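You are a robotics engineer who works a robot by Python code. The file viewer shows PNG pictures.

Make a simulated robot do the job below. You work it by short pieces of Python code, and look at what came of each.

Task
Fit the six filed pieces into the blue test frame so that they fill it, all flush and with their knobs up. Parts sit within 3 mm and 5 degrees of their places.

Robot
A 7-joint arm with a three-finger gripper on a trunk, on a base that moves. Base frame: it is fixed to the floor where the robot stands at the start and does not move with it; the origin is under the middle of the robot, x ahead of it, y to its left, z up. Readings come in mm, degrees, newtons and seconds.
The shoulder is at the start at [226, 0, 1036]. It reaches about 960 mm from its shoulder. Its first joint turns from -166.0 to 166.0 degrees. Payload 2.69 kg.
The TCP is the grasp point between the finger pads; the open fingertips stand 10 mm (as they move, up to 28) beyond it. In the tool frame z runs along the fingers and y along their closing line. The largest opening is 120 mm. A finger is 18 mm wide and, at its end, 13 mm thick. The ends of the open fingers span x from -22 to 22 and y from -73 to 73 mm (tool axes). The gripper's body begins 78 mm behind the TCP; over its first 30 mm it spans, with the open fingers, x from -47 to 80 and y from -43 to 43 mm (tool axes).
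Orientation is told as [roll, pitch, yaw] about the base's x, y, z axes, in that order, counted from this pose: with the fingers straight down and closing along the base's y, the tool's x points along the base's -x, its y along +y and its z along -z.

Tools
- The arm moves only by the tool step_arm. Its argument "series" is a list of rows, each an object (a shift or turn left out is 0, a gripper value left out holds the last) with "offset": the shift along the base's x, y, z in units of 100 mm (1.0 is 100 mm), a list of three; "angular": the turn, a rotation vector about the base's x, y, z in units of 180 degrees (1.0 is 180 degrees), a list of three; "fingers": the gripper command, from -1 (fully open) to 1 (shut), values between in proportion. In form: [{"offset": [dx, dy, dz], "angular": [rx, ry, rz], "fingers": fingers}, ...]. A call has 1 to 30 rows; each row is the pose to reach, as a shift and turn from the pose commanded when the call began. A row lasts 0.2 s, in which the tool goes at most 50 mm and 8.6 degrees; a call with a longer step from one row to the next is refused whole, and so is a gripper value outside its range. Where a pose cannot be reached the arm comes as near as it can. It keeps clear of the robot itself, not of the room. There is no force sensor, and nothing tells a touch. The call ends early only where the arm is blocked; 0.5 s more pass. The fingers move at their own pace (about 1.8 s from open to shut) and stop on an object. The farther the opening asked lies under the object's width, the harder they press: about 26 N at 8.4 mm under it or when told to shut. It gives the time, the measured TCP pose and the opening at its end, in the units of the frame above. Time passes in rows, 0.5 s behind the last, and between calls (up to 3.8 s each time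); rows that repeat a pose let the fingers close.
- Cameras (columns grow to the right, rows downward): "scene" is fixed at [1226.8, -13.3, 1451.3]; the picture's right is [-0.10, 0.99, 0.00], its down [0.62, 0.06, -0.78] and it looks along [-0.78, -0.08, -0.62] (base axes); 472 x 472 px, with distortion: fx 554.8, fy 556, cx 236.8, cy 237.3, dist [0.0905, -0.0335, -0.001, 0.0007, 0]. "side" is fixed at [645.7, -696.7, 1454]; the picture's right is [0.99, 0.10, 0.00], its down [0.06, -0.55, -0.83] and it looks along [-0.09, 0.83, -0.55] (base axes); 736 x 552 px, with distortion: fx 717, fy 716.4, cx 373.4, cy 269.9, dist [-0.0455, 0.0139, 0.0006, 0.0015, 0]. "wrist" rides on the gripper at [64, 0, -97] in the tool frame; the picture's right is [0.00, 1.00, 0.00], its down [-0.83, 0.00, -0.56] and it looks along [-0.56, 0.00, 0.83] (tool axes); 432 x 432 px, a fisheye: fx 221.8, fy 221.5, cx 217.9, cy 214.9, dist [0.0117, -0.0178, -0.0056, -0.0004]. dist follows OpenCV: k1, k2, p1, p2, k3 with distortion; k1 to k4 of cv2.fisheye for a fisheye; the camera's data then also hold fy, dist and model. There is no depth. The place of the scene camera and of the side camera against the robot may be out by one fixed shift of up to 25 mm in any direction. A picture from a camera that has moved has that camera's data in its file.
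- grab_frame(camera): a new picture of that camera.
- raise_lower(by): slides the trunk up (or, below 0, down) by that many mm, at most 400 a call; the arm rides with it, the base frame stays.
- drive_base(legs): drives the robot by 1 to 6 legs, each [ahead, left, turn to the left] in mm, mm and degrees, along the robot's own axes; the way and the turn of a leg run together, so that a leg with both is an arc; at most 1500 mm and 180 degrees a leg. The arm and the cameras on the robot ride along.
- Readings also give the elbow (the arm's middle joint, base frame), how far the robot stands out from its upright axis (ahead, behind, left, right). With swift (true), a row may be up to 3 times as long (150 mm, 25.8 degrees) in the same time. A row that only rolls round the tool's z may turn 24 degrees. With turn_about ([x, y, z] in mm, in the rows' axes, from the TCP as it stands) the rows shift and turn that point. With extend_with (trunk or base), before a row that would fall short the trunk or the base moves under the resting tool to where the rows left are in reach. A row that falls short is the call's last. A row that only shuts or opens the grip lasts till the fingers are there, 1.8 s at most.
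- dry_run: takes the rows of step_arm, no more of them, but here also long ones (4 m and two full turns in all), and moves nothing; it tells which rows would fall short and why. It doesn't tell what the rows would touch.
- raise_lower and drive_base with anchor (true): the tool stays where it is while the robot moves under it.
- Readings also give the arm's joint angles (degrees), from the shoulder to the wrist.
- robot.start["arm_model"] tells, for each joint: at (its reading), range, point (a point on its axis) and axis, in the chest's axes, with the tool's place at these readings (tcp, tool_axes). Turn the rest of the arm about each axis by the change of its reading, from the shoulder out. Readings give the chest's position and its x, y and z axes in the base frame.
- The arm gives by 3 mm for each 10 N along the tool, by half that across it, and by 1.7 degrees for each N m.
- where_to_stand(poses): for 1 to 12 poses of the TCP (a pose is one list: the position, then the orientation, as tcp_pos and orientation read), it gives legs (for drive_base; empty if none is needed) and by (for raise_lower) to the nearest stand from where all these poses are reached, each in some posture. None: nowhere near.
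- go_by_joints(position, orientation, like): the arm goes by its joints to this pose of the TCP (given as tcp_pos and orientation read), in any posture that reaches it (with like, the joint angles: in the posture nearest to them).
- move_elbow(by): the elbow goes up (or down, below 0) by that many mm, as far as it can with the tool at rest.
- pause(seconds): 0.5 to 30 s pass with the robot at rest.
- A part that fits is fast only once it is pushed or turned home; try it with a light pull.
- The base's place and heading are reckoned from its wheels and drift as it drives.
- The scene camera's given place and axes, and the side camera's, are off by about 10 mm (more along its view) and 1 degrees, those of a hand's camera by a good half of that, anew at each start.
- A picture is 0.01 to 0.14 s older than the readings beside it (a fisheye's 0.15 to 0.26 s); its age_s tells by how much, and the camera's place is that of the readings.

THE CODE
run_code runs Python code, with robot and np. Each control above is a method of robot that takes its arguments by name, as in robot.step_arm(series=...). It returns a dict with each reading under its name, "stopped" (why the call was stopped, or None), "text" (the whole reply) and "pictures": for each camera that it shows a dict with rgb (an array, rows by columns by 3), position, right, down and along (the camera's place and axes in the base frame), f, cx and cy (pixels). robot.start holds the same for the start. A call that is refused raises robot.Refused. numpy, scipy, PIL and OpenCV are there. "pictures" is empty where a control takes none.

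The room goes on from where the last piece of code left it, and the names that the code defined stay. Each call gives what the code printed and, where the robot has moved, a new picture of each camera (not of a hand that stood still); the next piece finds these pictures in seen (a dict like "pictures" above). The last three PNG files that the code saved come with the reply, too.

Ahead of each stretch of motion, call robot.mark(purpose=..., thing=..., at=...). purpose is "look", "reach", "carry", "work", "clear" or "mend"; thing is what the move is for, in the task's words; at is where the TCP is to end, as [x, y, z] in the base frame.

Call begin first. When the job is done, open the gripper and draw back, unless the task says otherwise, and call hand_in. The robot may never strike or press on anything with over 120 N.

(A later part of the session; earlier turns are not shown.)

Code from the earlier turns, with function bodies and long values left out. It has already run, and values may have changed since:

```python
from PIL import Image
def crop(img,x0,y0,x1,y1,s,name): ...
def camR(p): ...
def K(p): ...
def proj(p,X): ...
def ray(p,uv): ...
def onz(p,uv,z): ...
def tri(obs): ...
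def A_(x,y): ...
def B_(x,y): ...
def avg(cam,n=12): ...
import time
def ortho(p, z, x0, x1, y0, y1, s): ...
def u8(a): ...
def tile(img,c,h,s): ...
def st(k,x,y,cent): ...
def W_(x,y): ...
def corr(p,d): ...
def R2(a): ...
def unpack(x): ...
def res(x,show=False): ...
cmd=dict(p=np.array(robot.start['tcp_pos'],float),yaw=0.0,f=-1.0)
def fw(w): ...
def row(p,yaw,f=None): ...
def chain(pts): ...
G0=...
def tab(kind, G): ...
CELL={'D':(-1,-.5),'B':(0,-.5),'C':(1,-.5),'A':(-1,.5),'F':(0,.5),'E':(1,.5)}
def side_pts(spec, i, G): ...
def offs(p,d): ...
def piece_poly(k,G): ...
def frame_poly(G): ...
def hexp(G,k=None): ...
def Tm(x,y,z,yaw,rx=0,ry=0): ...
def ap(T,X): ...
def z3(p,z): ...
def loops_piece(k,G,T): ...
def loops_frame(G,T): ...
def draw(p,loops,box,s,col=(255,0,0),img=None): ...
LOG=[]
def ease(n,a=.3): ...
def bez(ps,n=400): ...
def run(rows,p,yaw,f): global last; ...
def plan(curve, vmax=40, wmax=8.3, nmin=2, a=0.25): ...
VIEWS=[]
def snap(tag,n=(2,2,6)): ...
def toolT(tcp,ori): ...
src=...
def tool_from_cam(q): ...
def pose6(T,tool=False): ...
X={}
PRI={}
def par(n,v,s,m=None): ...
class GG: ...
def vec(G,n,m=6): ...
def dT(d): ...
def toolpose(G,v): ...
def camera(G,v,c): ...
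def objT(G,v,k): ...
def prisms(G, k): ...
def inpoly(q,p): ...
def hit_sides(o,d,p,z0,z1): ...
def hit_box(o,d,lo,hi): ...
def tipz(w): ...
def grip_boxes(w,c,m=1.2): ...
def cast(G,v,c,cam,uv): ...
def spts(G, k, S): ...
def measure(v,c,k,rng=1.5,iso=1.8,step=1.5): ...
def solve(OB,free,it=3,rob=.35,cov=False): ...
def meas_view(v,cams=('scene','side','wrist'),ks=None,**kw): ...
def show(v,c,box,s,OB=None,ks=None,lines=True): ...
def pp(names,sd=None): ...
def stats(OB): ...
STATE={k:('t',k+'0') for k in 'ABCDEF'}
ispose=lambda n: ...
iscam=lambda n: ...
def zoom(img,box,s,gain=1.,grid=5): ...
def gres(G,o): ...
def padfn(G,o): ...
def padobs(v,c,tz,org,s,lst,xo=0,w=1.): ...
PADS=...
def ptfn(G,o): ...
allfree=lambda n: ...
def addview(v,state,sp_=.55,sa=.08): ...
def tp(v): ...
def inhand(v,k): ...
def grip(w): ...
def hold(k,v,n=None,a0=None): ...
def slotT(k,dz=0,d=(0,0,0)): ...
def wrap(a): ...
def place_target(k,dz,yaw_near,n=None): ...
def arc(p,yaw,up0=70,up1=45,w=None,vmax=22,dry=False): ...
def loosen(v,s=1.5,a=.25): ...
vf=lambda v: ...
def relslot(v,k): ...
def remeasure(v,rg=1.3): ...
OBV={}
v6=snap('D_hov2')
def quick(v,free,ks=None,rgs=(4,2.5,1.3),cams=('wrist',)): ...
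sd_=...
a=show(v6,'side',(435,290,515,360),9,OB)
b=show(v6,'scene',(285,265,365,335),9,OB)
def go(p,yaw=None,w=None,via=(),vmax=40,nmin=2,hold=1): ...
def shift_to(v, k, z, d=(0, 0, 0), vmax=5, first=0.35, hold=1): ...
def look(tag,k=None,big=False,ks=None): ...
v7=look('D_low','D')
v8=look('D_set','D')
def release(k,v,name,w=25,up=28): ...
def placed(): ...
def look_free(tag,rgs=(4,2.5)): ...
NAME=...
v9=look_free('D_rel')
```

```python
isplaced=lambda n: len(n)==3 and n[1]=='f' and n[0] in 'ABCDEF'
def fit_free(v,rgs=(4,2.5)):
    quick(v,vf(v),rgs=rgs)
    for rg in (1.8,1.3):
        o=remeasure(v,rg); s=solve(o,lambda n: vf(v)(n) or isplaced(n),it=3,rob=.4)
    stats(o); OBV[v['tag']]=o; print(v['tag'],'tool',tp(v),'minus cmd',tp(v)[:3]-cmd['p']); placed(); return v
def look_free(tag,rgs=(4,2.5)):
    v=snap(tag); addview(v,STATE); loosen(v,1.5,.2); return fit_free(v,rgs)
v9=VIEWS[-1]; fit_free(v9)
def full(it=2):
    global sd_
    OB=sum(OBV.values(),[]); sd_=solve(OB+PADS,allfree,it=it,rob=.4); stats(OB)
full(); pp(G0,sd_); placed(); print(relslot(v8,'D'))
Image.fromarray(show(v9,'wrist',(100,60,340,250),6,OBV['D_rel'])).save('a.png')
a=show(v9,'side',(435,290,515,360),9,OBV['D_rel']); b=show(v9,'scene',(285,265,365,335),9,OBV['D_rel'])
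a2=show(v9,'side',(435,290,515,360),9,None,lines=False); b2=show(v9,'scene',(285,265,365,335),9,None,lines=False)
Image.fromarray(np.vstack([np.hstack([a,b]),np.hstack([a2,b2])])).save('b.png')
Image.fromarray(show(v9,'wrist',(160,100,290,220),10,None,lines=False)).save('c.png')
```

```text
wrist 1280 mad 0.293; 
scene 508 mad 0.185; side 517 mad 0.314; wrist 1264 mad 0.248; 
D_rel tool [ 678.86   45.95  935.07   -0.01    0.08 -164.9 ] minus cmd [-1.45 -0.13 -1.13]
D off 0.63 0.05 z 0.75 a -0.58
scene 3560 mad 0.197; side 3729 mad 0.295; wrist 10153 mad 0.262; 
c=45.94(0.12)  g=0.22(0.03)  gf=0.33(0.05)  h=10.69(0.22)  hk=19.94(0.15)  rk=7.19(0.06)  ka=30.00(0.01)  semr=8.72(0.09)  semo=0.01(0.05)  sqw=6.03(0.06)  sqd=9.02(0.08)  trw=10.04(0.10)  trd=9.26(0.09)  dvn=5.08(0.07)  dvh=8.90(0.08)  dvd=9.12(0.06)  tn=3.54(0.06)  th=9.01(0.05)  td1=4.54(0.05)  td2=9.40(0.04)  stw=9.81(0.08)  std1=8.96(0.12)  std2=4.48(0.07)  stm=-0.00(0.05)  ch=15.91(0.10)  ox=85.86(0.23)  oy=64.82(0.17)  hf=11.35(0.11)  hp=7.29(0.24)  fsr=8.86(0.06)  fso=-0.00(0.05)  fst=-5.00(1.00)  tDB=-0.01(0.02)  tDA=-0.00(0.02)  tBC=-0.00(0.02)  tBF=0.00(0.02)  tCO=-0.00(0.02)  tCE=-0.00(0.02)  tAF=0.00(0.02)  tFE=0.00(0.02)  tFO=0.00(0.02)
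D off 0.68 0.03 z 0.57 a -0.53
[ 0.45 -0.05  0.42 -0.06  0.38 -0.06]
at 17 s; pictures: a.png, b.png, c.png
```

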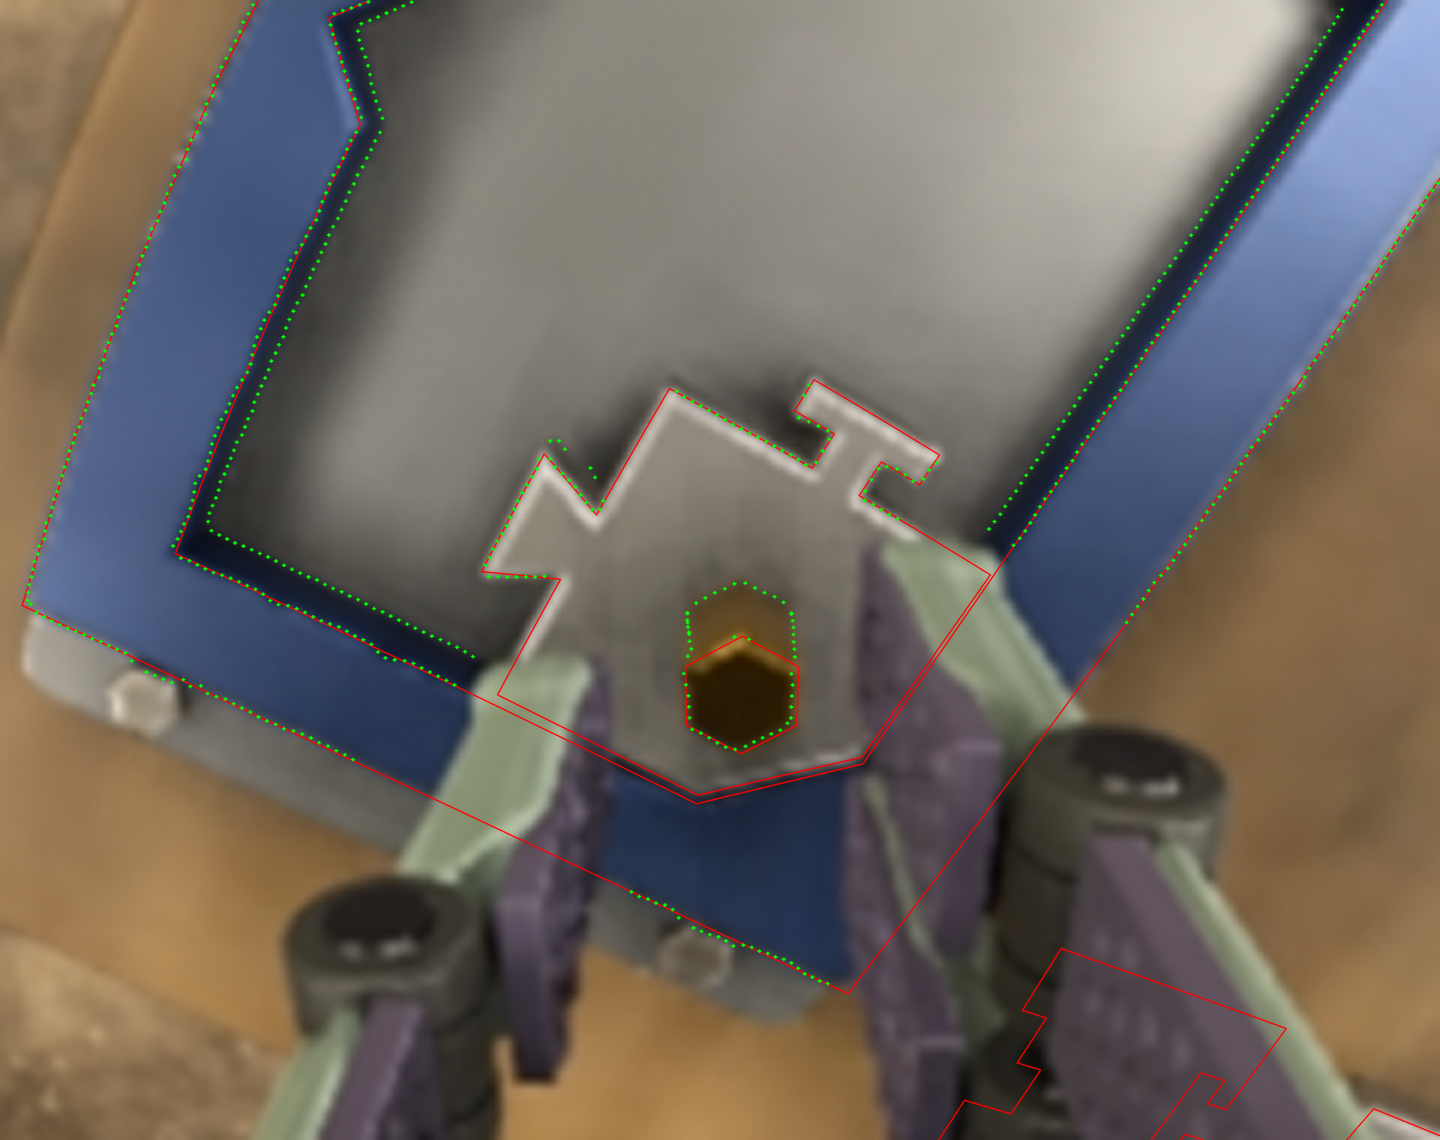

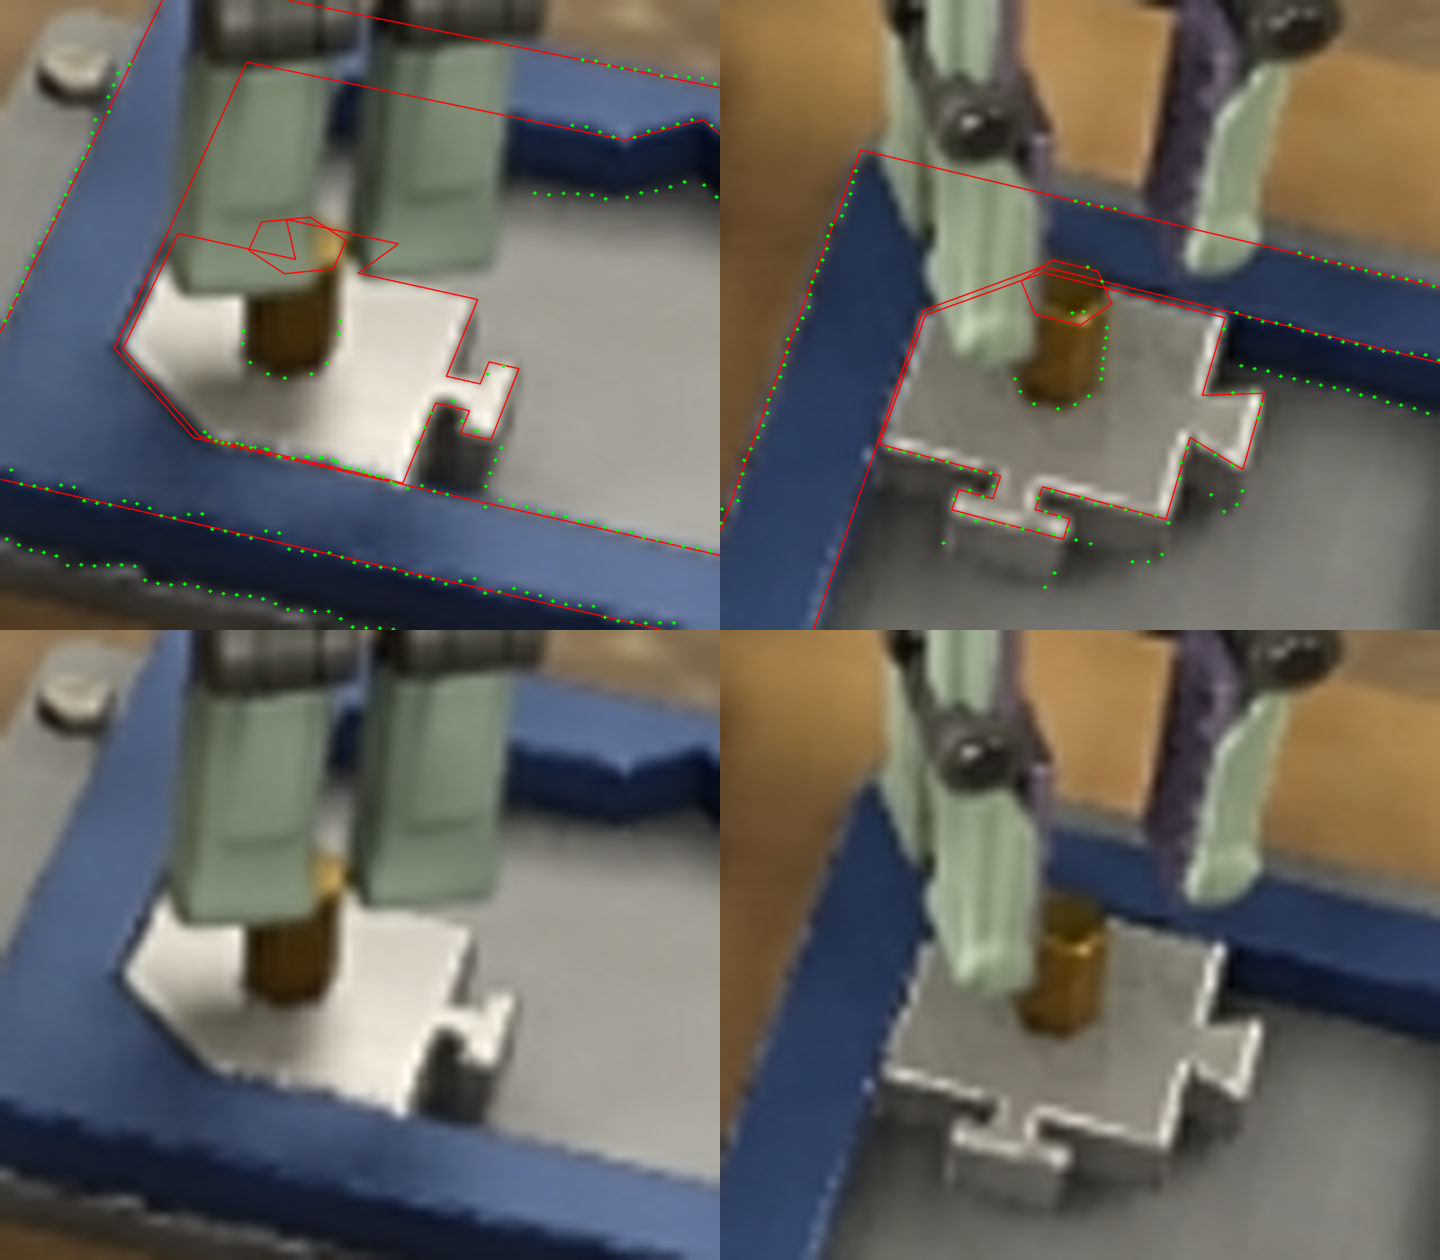

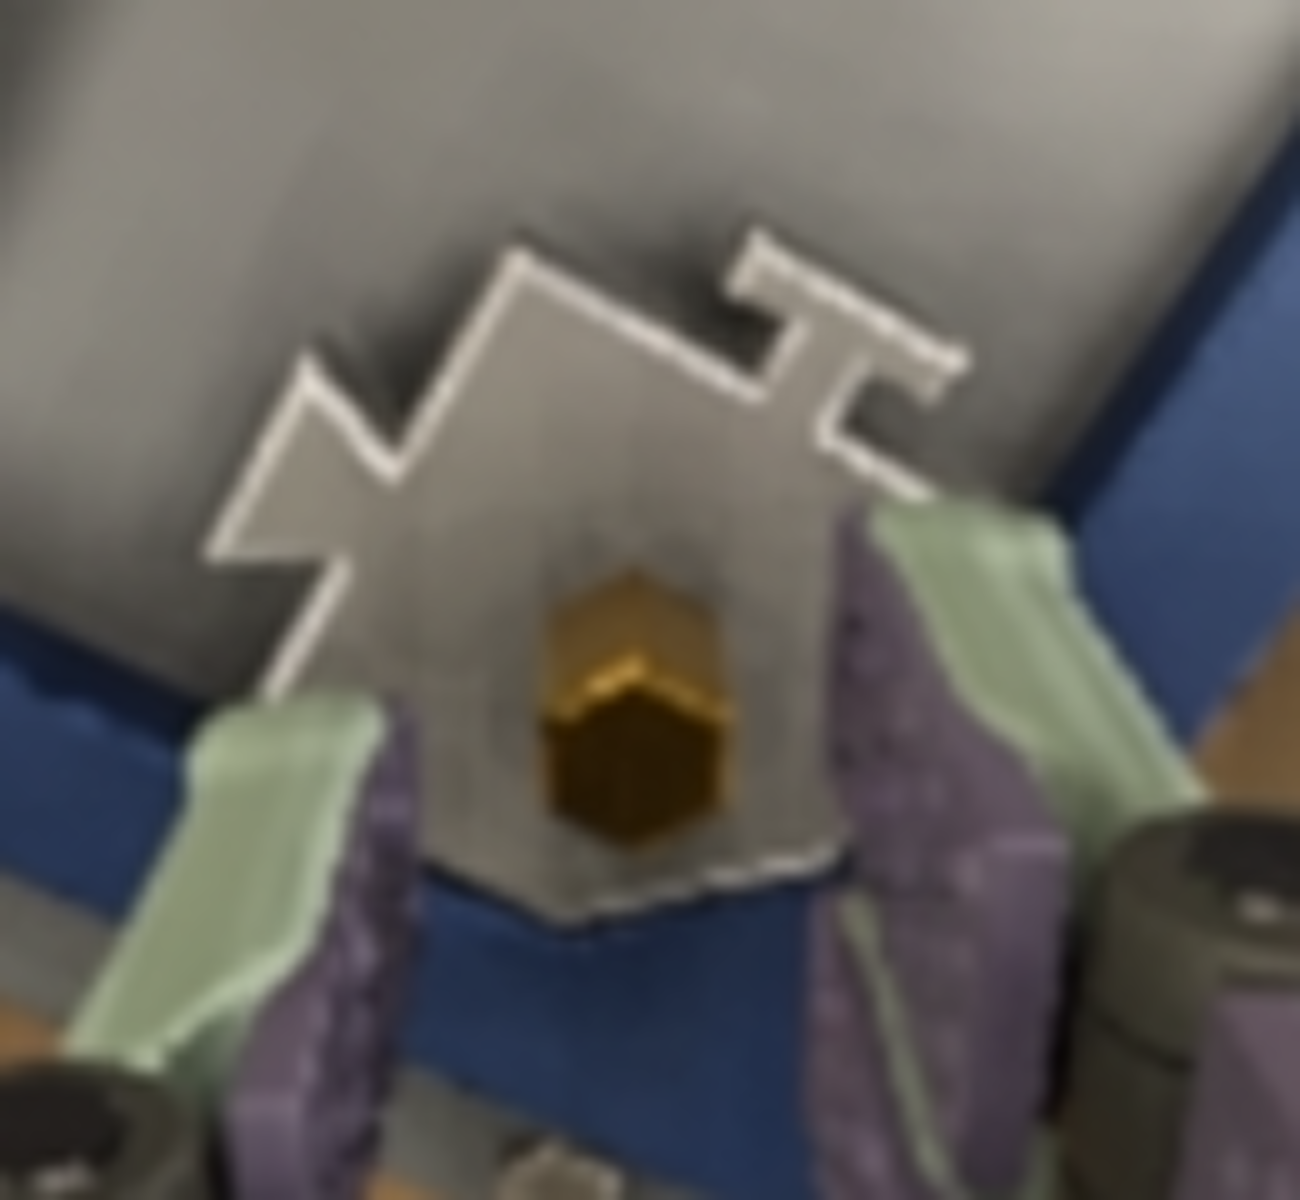

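```python
PRI['Dfz']=(0,.1); PRI['h']=(11.3,.7); full(); pp(['c','g','gf','h','hf','hp','zt','Dhz']); placed()
HY=0.9; HZ=41.8   # where the piece is to sit in the hand
def pick_target(k,yaw_near):
    a=X[k+'0a']; yaw=yaw_near+((a-30-yaw_near+30)%60-30)
    return np.r_[np.array([X[k+'0x'],X[k+'0y']])-R2(yaw)@[0,HY],X['zt']+X['h']+31.2],yaw
def arc(p,yaw,up0=70,up1=45,w=None,vmax=22,dry=False,hold=1):
    p0=cmd['p']; y0=cmd['yaw']; p=np.array(p,float); Z=np.array([0,0,1.])
    c=bez([np.r_[p0,y0],np.r_[p0+Z*up0/2,y0],np.r_[p0+Z*up0,y0],np.r_[p+Z*up1,yaw],np.r_[p+Z*up1/2,yaw],np.r_[p,yaw]])
    Q=plan(c,vmax); f=cmd['f'] if w is None else fw(w); Q=np.vstack([Q]+[Q[-1:]]*hold)
    rows=[row(q[:3],q[3],f) for q in Q]
    r=robot.dry_run(series=rows)
    if dry or 'every row' not in r['text']: print(r['text'],Q.round(1)); raise RuntimeError('not run')
    return run(rows,p,yaw,f)
def reach(k,yaw_near):
    p,yaw=pick_target(k,yaw_near); print(p,yaw)
    robot.mark(purpose='reach',thing=NAME[k],at=[float(x) for x in p])
    arc(p+[0,0,26],yaw,up0=20,up1=35,vmax=35)
    v=look_free(k+'_in'); print('in hand',inhand(v,k)); return v
vA=reach('A',-160)
Image.fromarray(show(vA,'wrist',(40,0,400,280),4,None)).save('a.png')
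```

```text
scene 3560 mad 0.197; side 3729 mad 0.294; wrist 10153 mad 0.262; 
c=45.94  g=0.22  gf=0.33  h=11.05  hf=11.31  hp=7.68  zt=859.59  Dhz=-42.29
D off 0.64 0.03 z 0.05 a -0.53
[ 599.97 -108.05  901.84] -158.34407234354194
cmd [ 599.97 -108.05  927.84] -158.34 | tcp [598.8, -107.8, 927.1] [-0.3, 0.1, -158.4] w 25.1 stop None t 18.6 chest [126.4, 0.1, 1035.4] [-3.2, -2.0, -0.0]
wrist 607 mad 0.365; 
scene 545 mad 0.181; side 489 mad 0.302; wrist 597 mad 0.282; 
A_in tool [ 599.01 -108.96  929.39   -0.14    0.19 -158.29] minus cmd [-0.96 -0.91  1.55]
D off 0.64 0.07 z 0.08 a -0.41
in hand [ -0.99   0.58 -69.8    0.22  -0.09 -30.05]
at 19 s; pictures: scene, wrist, side, a.png
```

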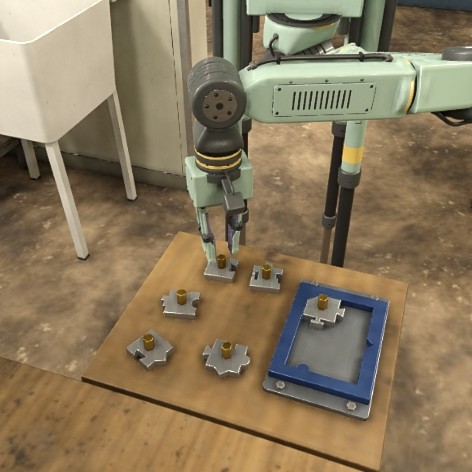

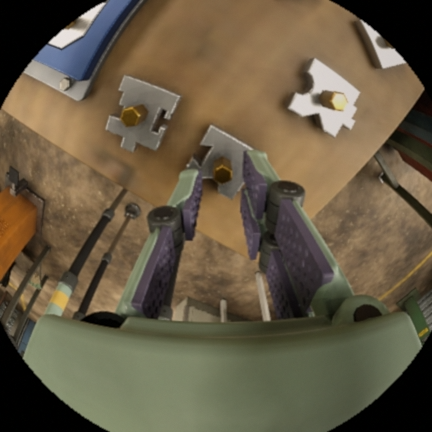

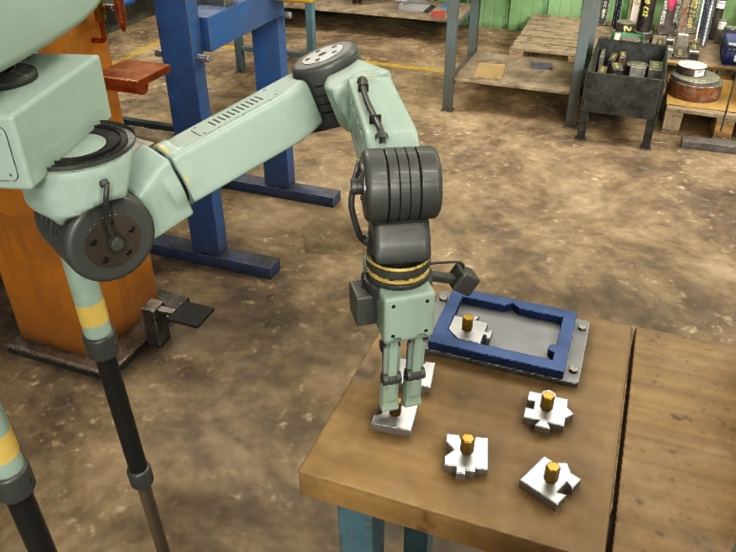

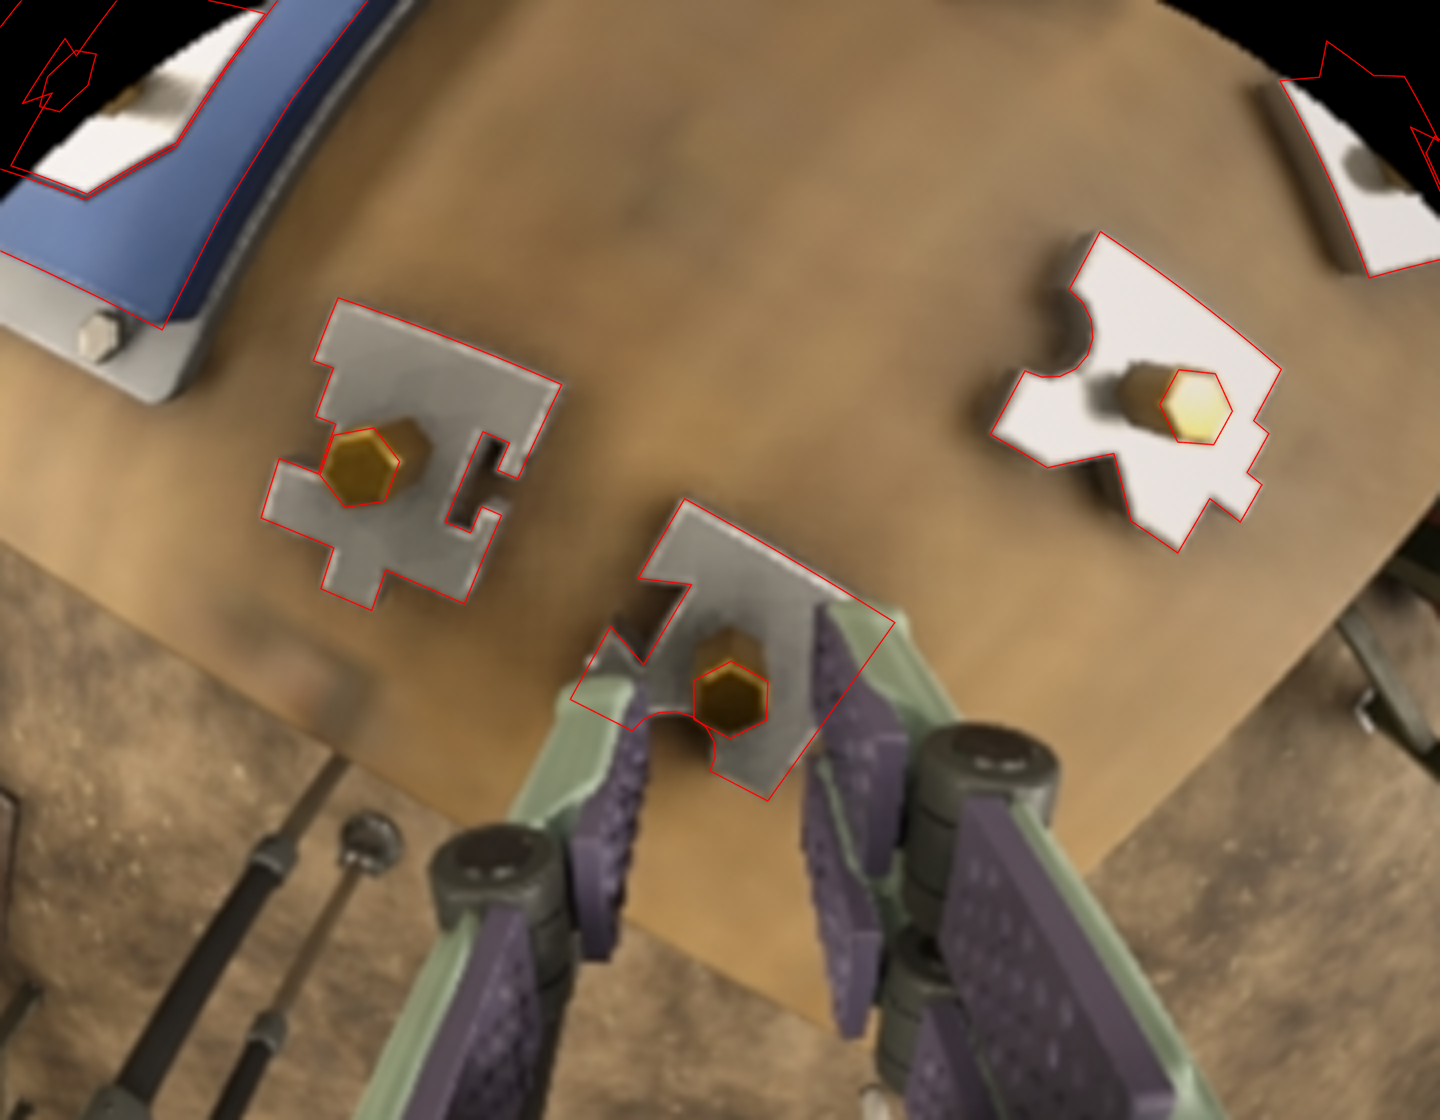

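```python
def descend(k,v,tx=-0.1):
    e=inhand(v,k); t=tp(v)
    dxy=R2(t[5])@(e[:2]-[tx,HY]); dz=e[2]+X['h']+31.2; da=(e[5]-30+30)%60-30
    p0=cmd['p']; p=p0+np.r_[dxy,dz]; yaw=cmd['yaw']+da
    go(p,yaw,via=[np.r_[p[:2],p0[2]+dz*.4,yaw]],vmax=12,hold=0)
    v=look_free(k+'_dn',rgs=(3,2)); print('in hand',inhand(v,k)); return v
vA2=descend('A',vA)
```

```text
cmd [ 600.69 -107.42  900.28] -158.4 | tcp [600.0, -106.8, 900.8] [-0.2, 0.0, -158.5] w 25.1 stop None t 19.9 chest [126.3, 0.5, 1034.6] [-3.2, -2.0, -0.0]
wrist 705 mad 0.343; 
scene 557 mad 0.191; side 401 mad 0.266; wrist 660 mad 0.304; 
A_dn tool [ 599.66 -106.31  900.27   -0.07   -0.04 -158.37] minus cmd [-1.02  1.11 -0.  ]
D off 0.52 -0.09 z 0.01 a -0.43
in hand [  0.32   2.68 -40.68   0.04   0.07 -29.98]
at 20 s; pictures: scene, wrist, side
```

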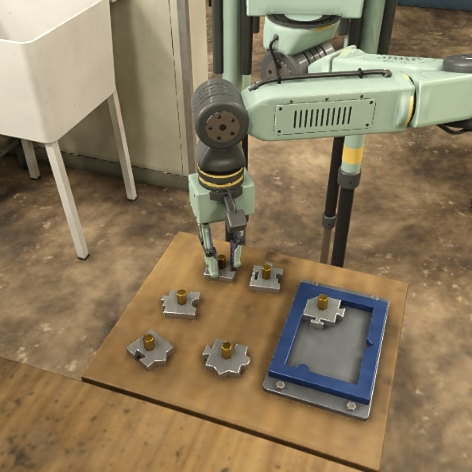

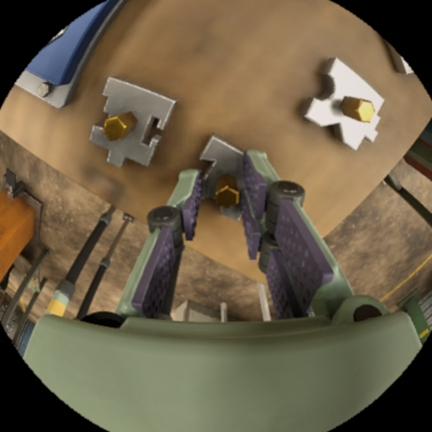

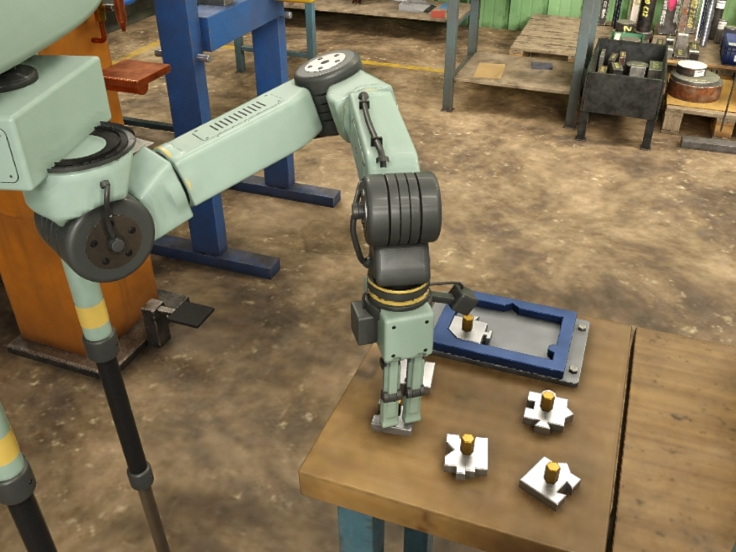

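```python
for l in LOG[-4:]: print(l[3]['joint angles'])
def close_on(k,v,gain=.7):
    e=inhand(v,k); t=tp(v)
    dxy=R2(t[5])@(e[:2]-[-.1,HY]); dz=e[2]+X['h']+31.
    dd=np.r_[dxy*gain if np.linalg.norm(dxy)>.6 else [0,0], dz if dz>.7 else 0]
    p=cmd['p']+dd; print('shift',dd)
    rows=([row(p,cmd['yaw'],fw(18))] if np.any(dd) else [])+[row(p,cmd['yaw'],1.)]
    run(rows,p,cmd['yaw'],1.)
    hold(k,v); n=k+'h'; X[n+'x']=-.1; X[n+'y']=1.05; X[n+'z']=e[2]-dd[2]; PRI[n+'z']=(X[n+'z'],1.5); PRI[n+'y']=(1,1.5)
    g=snap(k+'_grip'); addview(g,STATE); loosen(g,1.2,.2)
    quick(g,vf(g),ks=[q for q in list(STATE)+['O'] if q!=k],rgs=(3,2))
    for rg in (2.2,1.6,1.3):
        o=remeasure(g,rg); s=solve(o,lambda m: vf(g)(m) or m.startswith(n),it=3,rob=.4)
    stats(o); OBV[g['tag']]=o; pp([n+c for c in 'xyzarp'],s); print(tp(g)[:3]-cmd['p'],'piece z over bench',objT(GG(X),g,k)[2,3]-X['zt'])
    Image.fromarray(show(g,'wrist',(150,110,300,240),8,o)).save('a.png'); return g
gA=close_on('A',vA2)
```

```text
[-61.7, 98.6, 79.4, 110.0, -101.8, -97.0, 115.1]
[-61.5, 100.0, 76.5, 108.8, -104.0, -99.3, 115.3]
[-47.6, 104.8, 77.3, 122.4, -109.2, -92.7, 81.6]
[-48.0, 103.4, 80.5, 123.7, -106.4, -90.4, 81.6]
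shift [ 0.19 -1.27  1.37]
cmd [ 600.87 -108.68  901.64] -158.4 | tcp [599.5, -109.4, 900.7] [-0.2, 0.0, -158.4] w 13.1 stop None t 20.7 chest [126.5, 0.5, 1034.5] [-3.2, -2.0, -0.0]
wrist 590 mad 0.330; 
scene 590 mad 0.189; side 435 mad 0.272; wrist 619 mad 0.273; 
Ahx=0.80(0.16)  Ahy=0.76(0.21)  Ahz=-42.32(0.25)  Aha=-30.10(0.36)  Ahr=-0.04(0.44)  Ahp=0.05(0.36)
[-0.24  0.48 -0.64] piece z over bench -0.9027369799160851
at 21 s; pictures: scene, wrist, side, a.png
```

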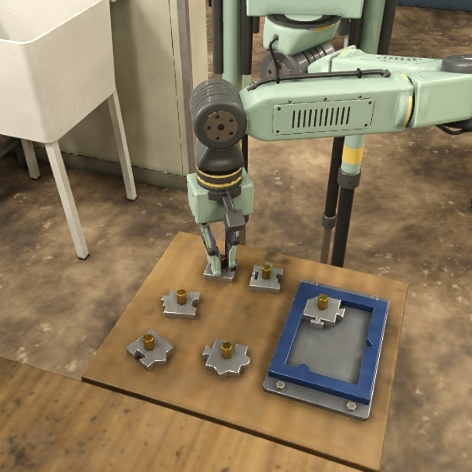

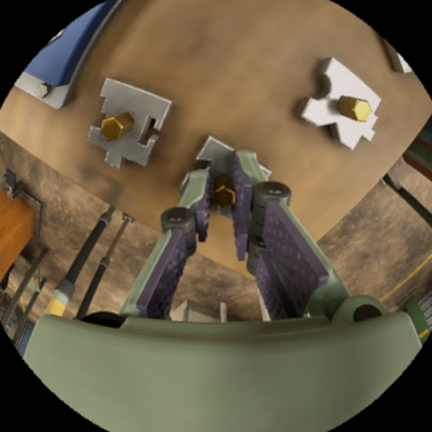

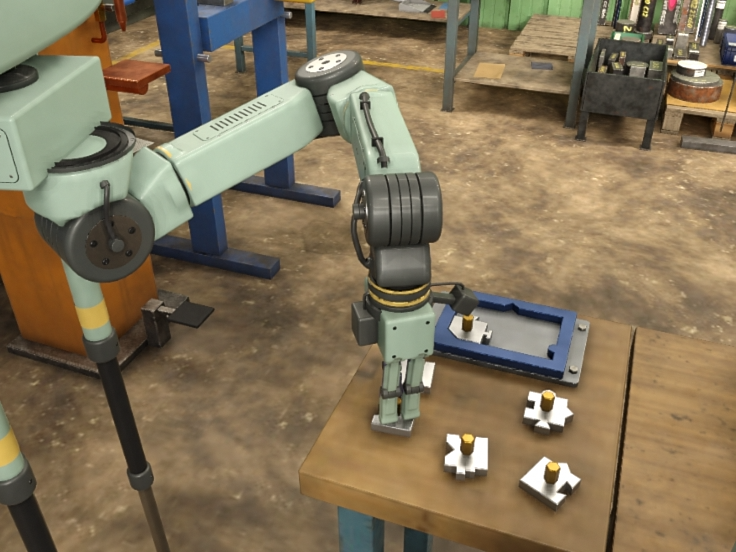

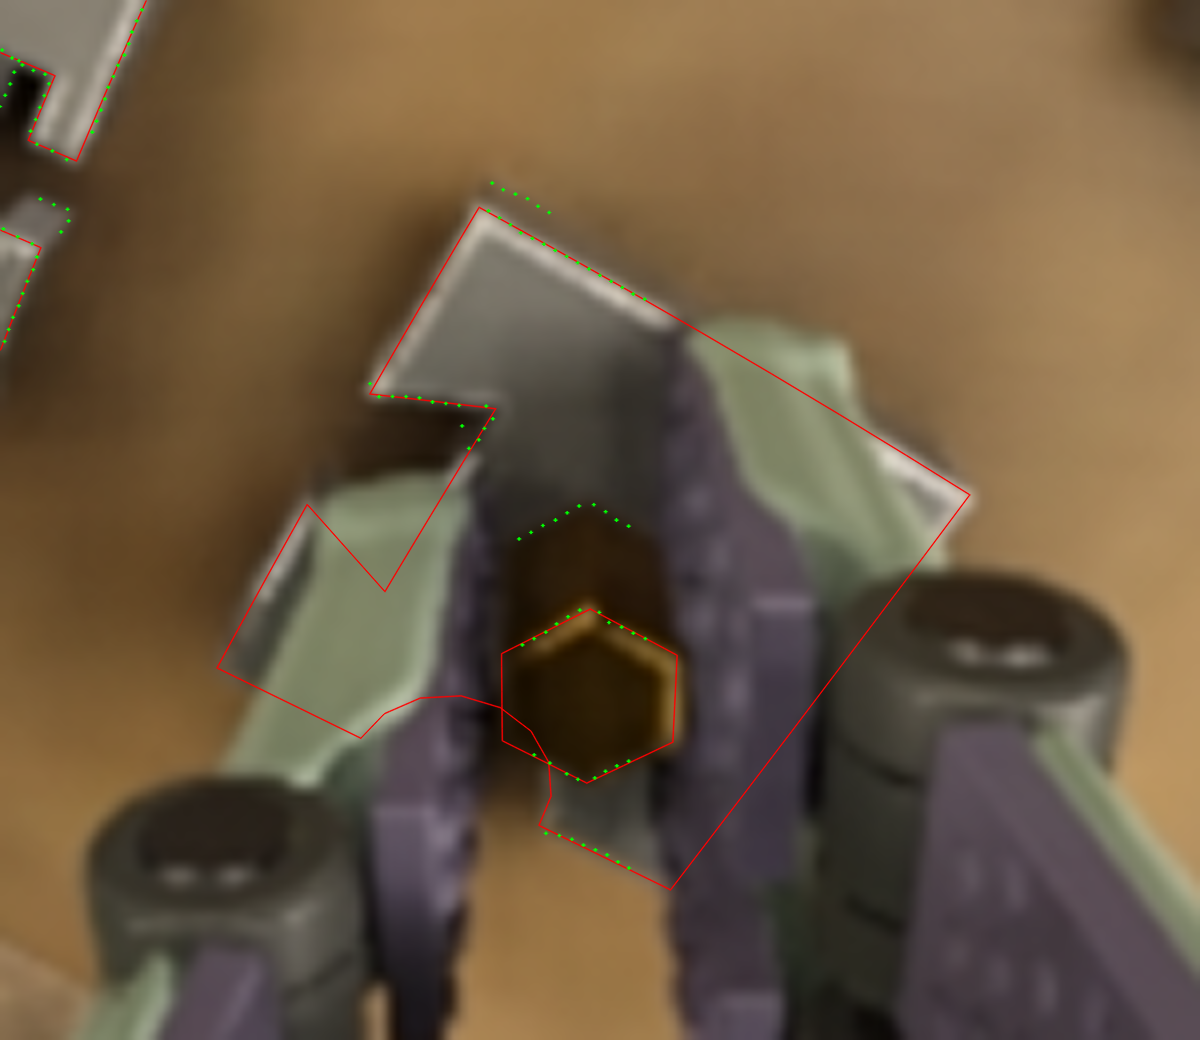

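```python
def P8(l,org=(150,110),s=8): return (np.array(l,float)+.5)/s-.5+org
MASK_C=[P8([(325,480),(440,462),(490,478),(503,520),(500,740),(485,880),(460,1045),(55,1045),(80,900),(85,830),(130,783),(220,760),(300,555)]),
        P8([(675,322),(760,308),(857,333),(875,420),(955,562),(1062,575),(1135,660),(1130,760),(1205,860),(1205,1045),(665,1045),(660,880),(645,760),(662,500)])]
_cast=cast; _gb=grip_boxes
def cast(G,v,c,cam,uv):
    global grip_boxes
    ids=_cast(G,v,c,cam,uv)
    if c=='wrist' and v['w']<14:
        I=np.where((uv[:,0]>157)&(uv[:,0]<295)&(uv[:,1]>112)&(uv[:,1]<238)&(ids==999))[0]
        if len(I):
            grip_boxes=lambda w,c:[]
            try: j=_cast(G,v,c,cam,uv[I])
            finally: grip_boxes=_gb
            ids[I]=j
        ids[inpoly(uv,MASK_C[0])|inpoly(uv,MASK_C[1])]=999
    return ids
s_=src[src.index('def measure('):src.index('def gres(')]
old="        inn=np.abs(s)<=rng+.01;"
new="""        if n=='body':
            gb=-(g[...,2]*.75+g[...,1]*.25)*1.7; pk=np.where((np.abs(s)<=rng+.01)[None],gb,-1e9).max(1)
            use=(lv[I]==1)&(pk>14); gm=np.where(use[:,None],gb,gm); con=np.where(use,np.maximum(con,pk*2.),con)
        inn=np.abs(s)<=rng+.01;"""
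assert old in s_; exec(s_.replace(old,new))
def benchfn(G,o): return np.array([objT(G,o['v'],o['k'])[2,3]-G['zt']])
def bench(v,k): return dict(v=v,c='z',k=k,fn=benchfn,w=np.array([3.]))
def floorfn(G,o): return np.array([objT(G,o['v'],o['k'])[2,3]-G['zt']-G['hp']])
_rem=remeasure
def remeasure(v,rg=1.3):
    o=_rem(v,rg)
    if v['tag']=='D_hov': o=[q for q in o if q['c']=='wrist']
    if v['tag'].endswith('_grip'): o.append(bench(v,v['tag'][0]))
    return o
t=time.time()
for q in VIEWS: OBV[q['tag']]=remeasure(q,1.3)
full(3); print(time.time()-t)
pp(G0,sd_); pp([n for n in X if iscam(n)],sd_); pp([n for n in X if ispose(n)],sd_); pp(['Dh'+c for c in 'xyzarp'],sd_); pp(['Ah'+c for c in 'xyzarp'],sd_); placed(); pp([n for n in X if n[:2]=='b_'])
for q in VIEWS[1:]: print(q['tag'],tp(q)[:3]-q['cmd']['p'],tp(q)[3:5],round(tp(q)[5]-q['cmd']['yaw'],2))
Image.fromarray(show(gA,'wrist',(150,110,300,240),8,OBV['A_grip'])).save('a.png')
Image.fromarray(show(v7,'wrist',(150,110,300,240),8,OBV['D_low'])).save('b.png')
```

```text
scene 5296 mad 0.192; side 5098 mad 0.290; wrist 12226 mad 0.262; 
25.735517501831055
c=45.95(0.12)  g=0.22(0.03)  gf=0.32(0.05)  h=11.20(0.14)  hk=19.88(0.14)  rk=7.18(0.05)  ka=30.00(0.01)  semr=8.68(0.08)  semo=0.01(0.05)  sqw=6.04(0.05)  sqd=9.01(0.07)  trw=10.10(0.09)  trd=9.32(0.08)  dvn=5.08(0.07)  dvh=8.92(0.07)  dvd=9.10(0.05)  tn=3.52(0.05)  th=8.99(0.04)  td1=4.57(0.04)  td2=9.40(0.04)  stw=9.86(0.06)  std1=9.01(0.08)  std2=4.49(0.05)  stm=-0.00(0.04)  ch=15.91(0.10)  ox=85.85(0.22)  oy=64.81(0.17)  hf=11.25(0.10)  hp=7.93(0.15)  fsr=8.86(0.05)  fso=-0.01(0.05)  fst=-5.00(1.00)  tDB=-0.01(0.02)  tDA=0.00(0.02)  tBC=-0.01(0.02)  tBF=0.01(0.02)  tCO=-0.00(0.02)  tCE=-0.00(0.02)  tAF=0.00(0.02)  tFE=0.00(0.02)  tFO=0.01(0.02)
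scene0=12.93(1.53)  scene1=-13.01(1.50)  scene2=16.30(1.49)  scene3=0.07(0.04)  scene4=-1.39(0.04)  scene5=-0.89(0.13)  side0=-4.36(1.57)  side1=-6.58(1.69)  side2=2.78(1.45)  side3=0.35(0.03)  side4=0.09(0.03)  side5=0.38(0.13)  wrist0=-2.34(0.27)  wrist1=-1.86(0.24)  wrist2=-2.58(0.55)  wrist3=0.31(0.06)  wrist4=-0.21(0.06)  wrist5=-0.03(0.13)
hp=7.93(0.15)  zt=859.43(0.65)  A0x=600.20(0.41)  A0y=-108.85(0.42)  A0a=171.73(0.17)  B0x=617.69(0.37)  B0y=-37.22(0.37)  B0a=84.34(0.14)  C0x=681.38(0.45)  C0y=-158.32(0.47)  C0a=87.82(0.14)  D0x=693.59(0.38)  D0y=-64.56(0.38)  D0a=170.64(0.18)  E0x=768.03(0.57)  E0y=-188.49(0.57)  E0a=141.74(0.20)  F0x=772.70(0.48)  F0y=-82.62(0.47)  F0a=-102.35(0.18)  Ox=730.24(0.47)  Oy=56.79(0.48)  Oa=-14.10(0.13)
Dhx=-0.04(0.22)  Dhy=1.11(0.15)  Dhz=-42.30(0.53)  Dha=150.36(0.16)  Dhr=-0.20(0.21)  Dhp=0.28(0.20)
Ahx=0.64(0.25)  Ahy=0.97(0.22)  Ahz=-42.01(0.56)  Aha=-30.03(0.30)  Ahr=-0.13(0.41)  Ahp=0.10(0.33)
D off 0.71 -0.00 z 0.06 a -0.51
b_sceneps=0.15  b_scenekv=0.01  b_scenepc=0.14  b_scenekb=-0.09  b_scenepb=-0.09  b_sceneks=0.04  b_scenekc=-0.00  b_scenefc=0.11  b_scenefs=-0.01  b_scenefb=0.03  b_sideps=-0.13  b_sidekv=-0.00  b_sidepc=-0.01  b_sidekc=-0.04  b_sidekb=-0.11  b_sidepb=-0.15  b_sideks=-0.06  b_sidefc=-0.33  b_sidefs=0.30  b_sidefb=0.06  b_wristpb=-0.09  b_wristps=-0.01  b_wristkv=0.01  b_wristpc=-0.04  b_wristkc=-0.09  b_wristkb=-0.10  b_wristks=0.08  b_wristfc=0.05  b_wristfs=-0.04  b_wristfb=0.10
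D_in1 [ 1.12 -0.92 -0.39] [-0.27 -0.  ] -0.11
D_in2 [-1.39  1.37  0.18] [-0.16  0.11] -0.11
D_in3 [-1.08  1.76  0.97] [-0.15  0.15] -0.11
D_grip [-1.09  1.66  0.04] [-0.12  0.08] -0.07
D_hov [-0.51  1.18  2.34] [-0.03 -0.16] 0.26
D_hov2 [-0.5   1.28 -0.23] [-0.03 -0.17] 0.15
D_low [-0.34  0.53  0.37] [-0.16 -0.23] 0.23
D_set [-0.05  0.4   1.35] [-0.16 -0.05] 0.17
D_rel [-1.35  0.18 -1.38] [-0.04  0.01] -0.22
A_in [-1.17 -0.9   1.46] [-0.16  0.2 ] 0.03
A_dn [-1.22  1.11 -0.1 ] [-0.1  -0.04] 0.01
A_grip [-0.44  0.47 -0.72] [-0.05 -0.02] 0.03
at 21 s; pictures: a.png, b.png
```

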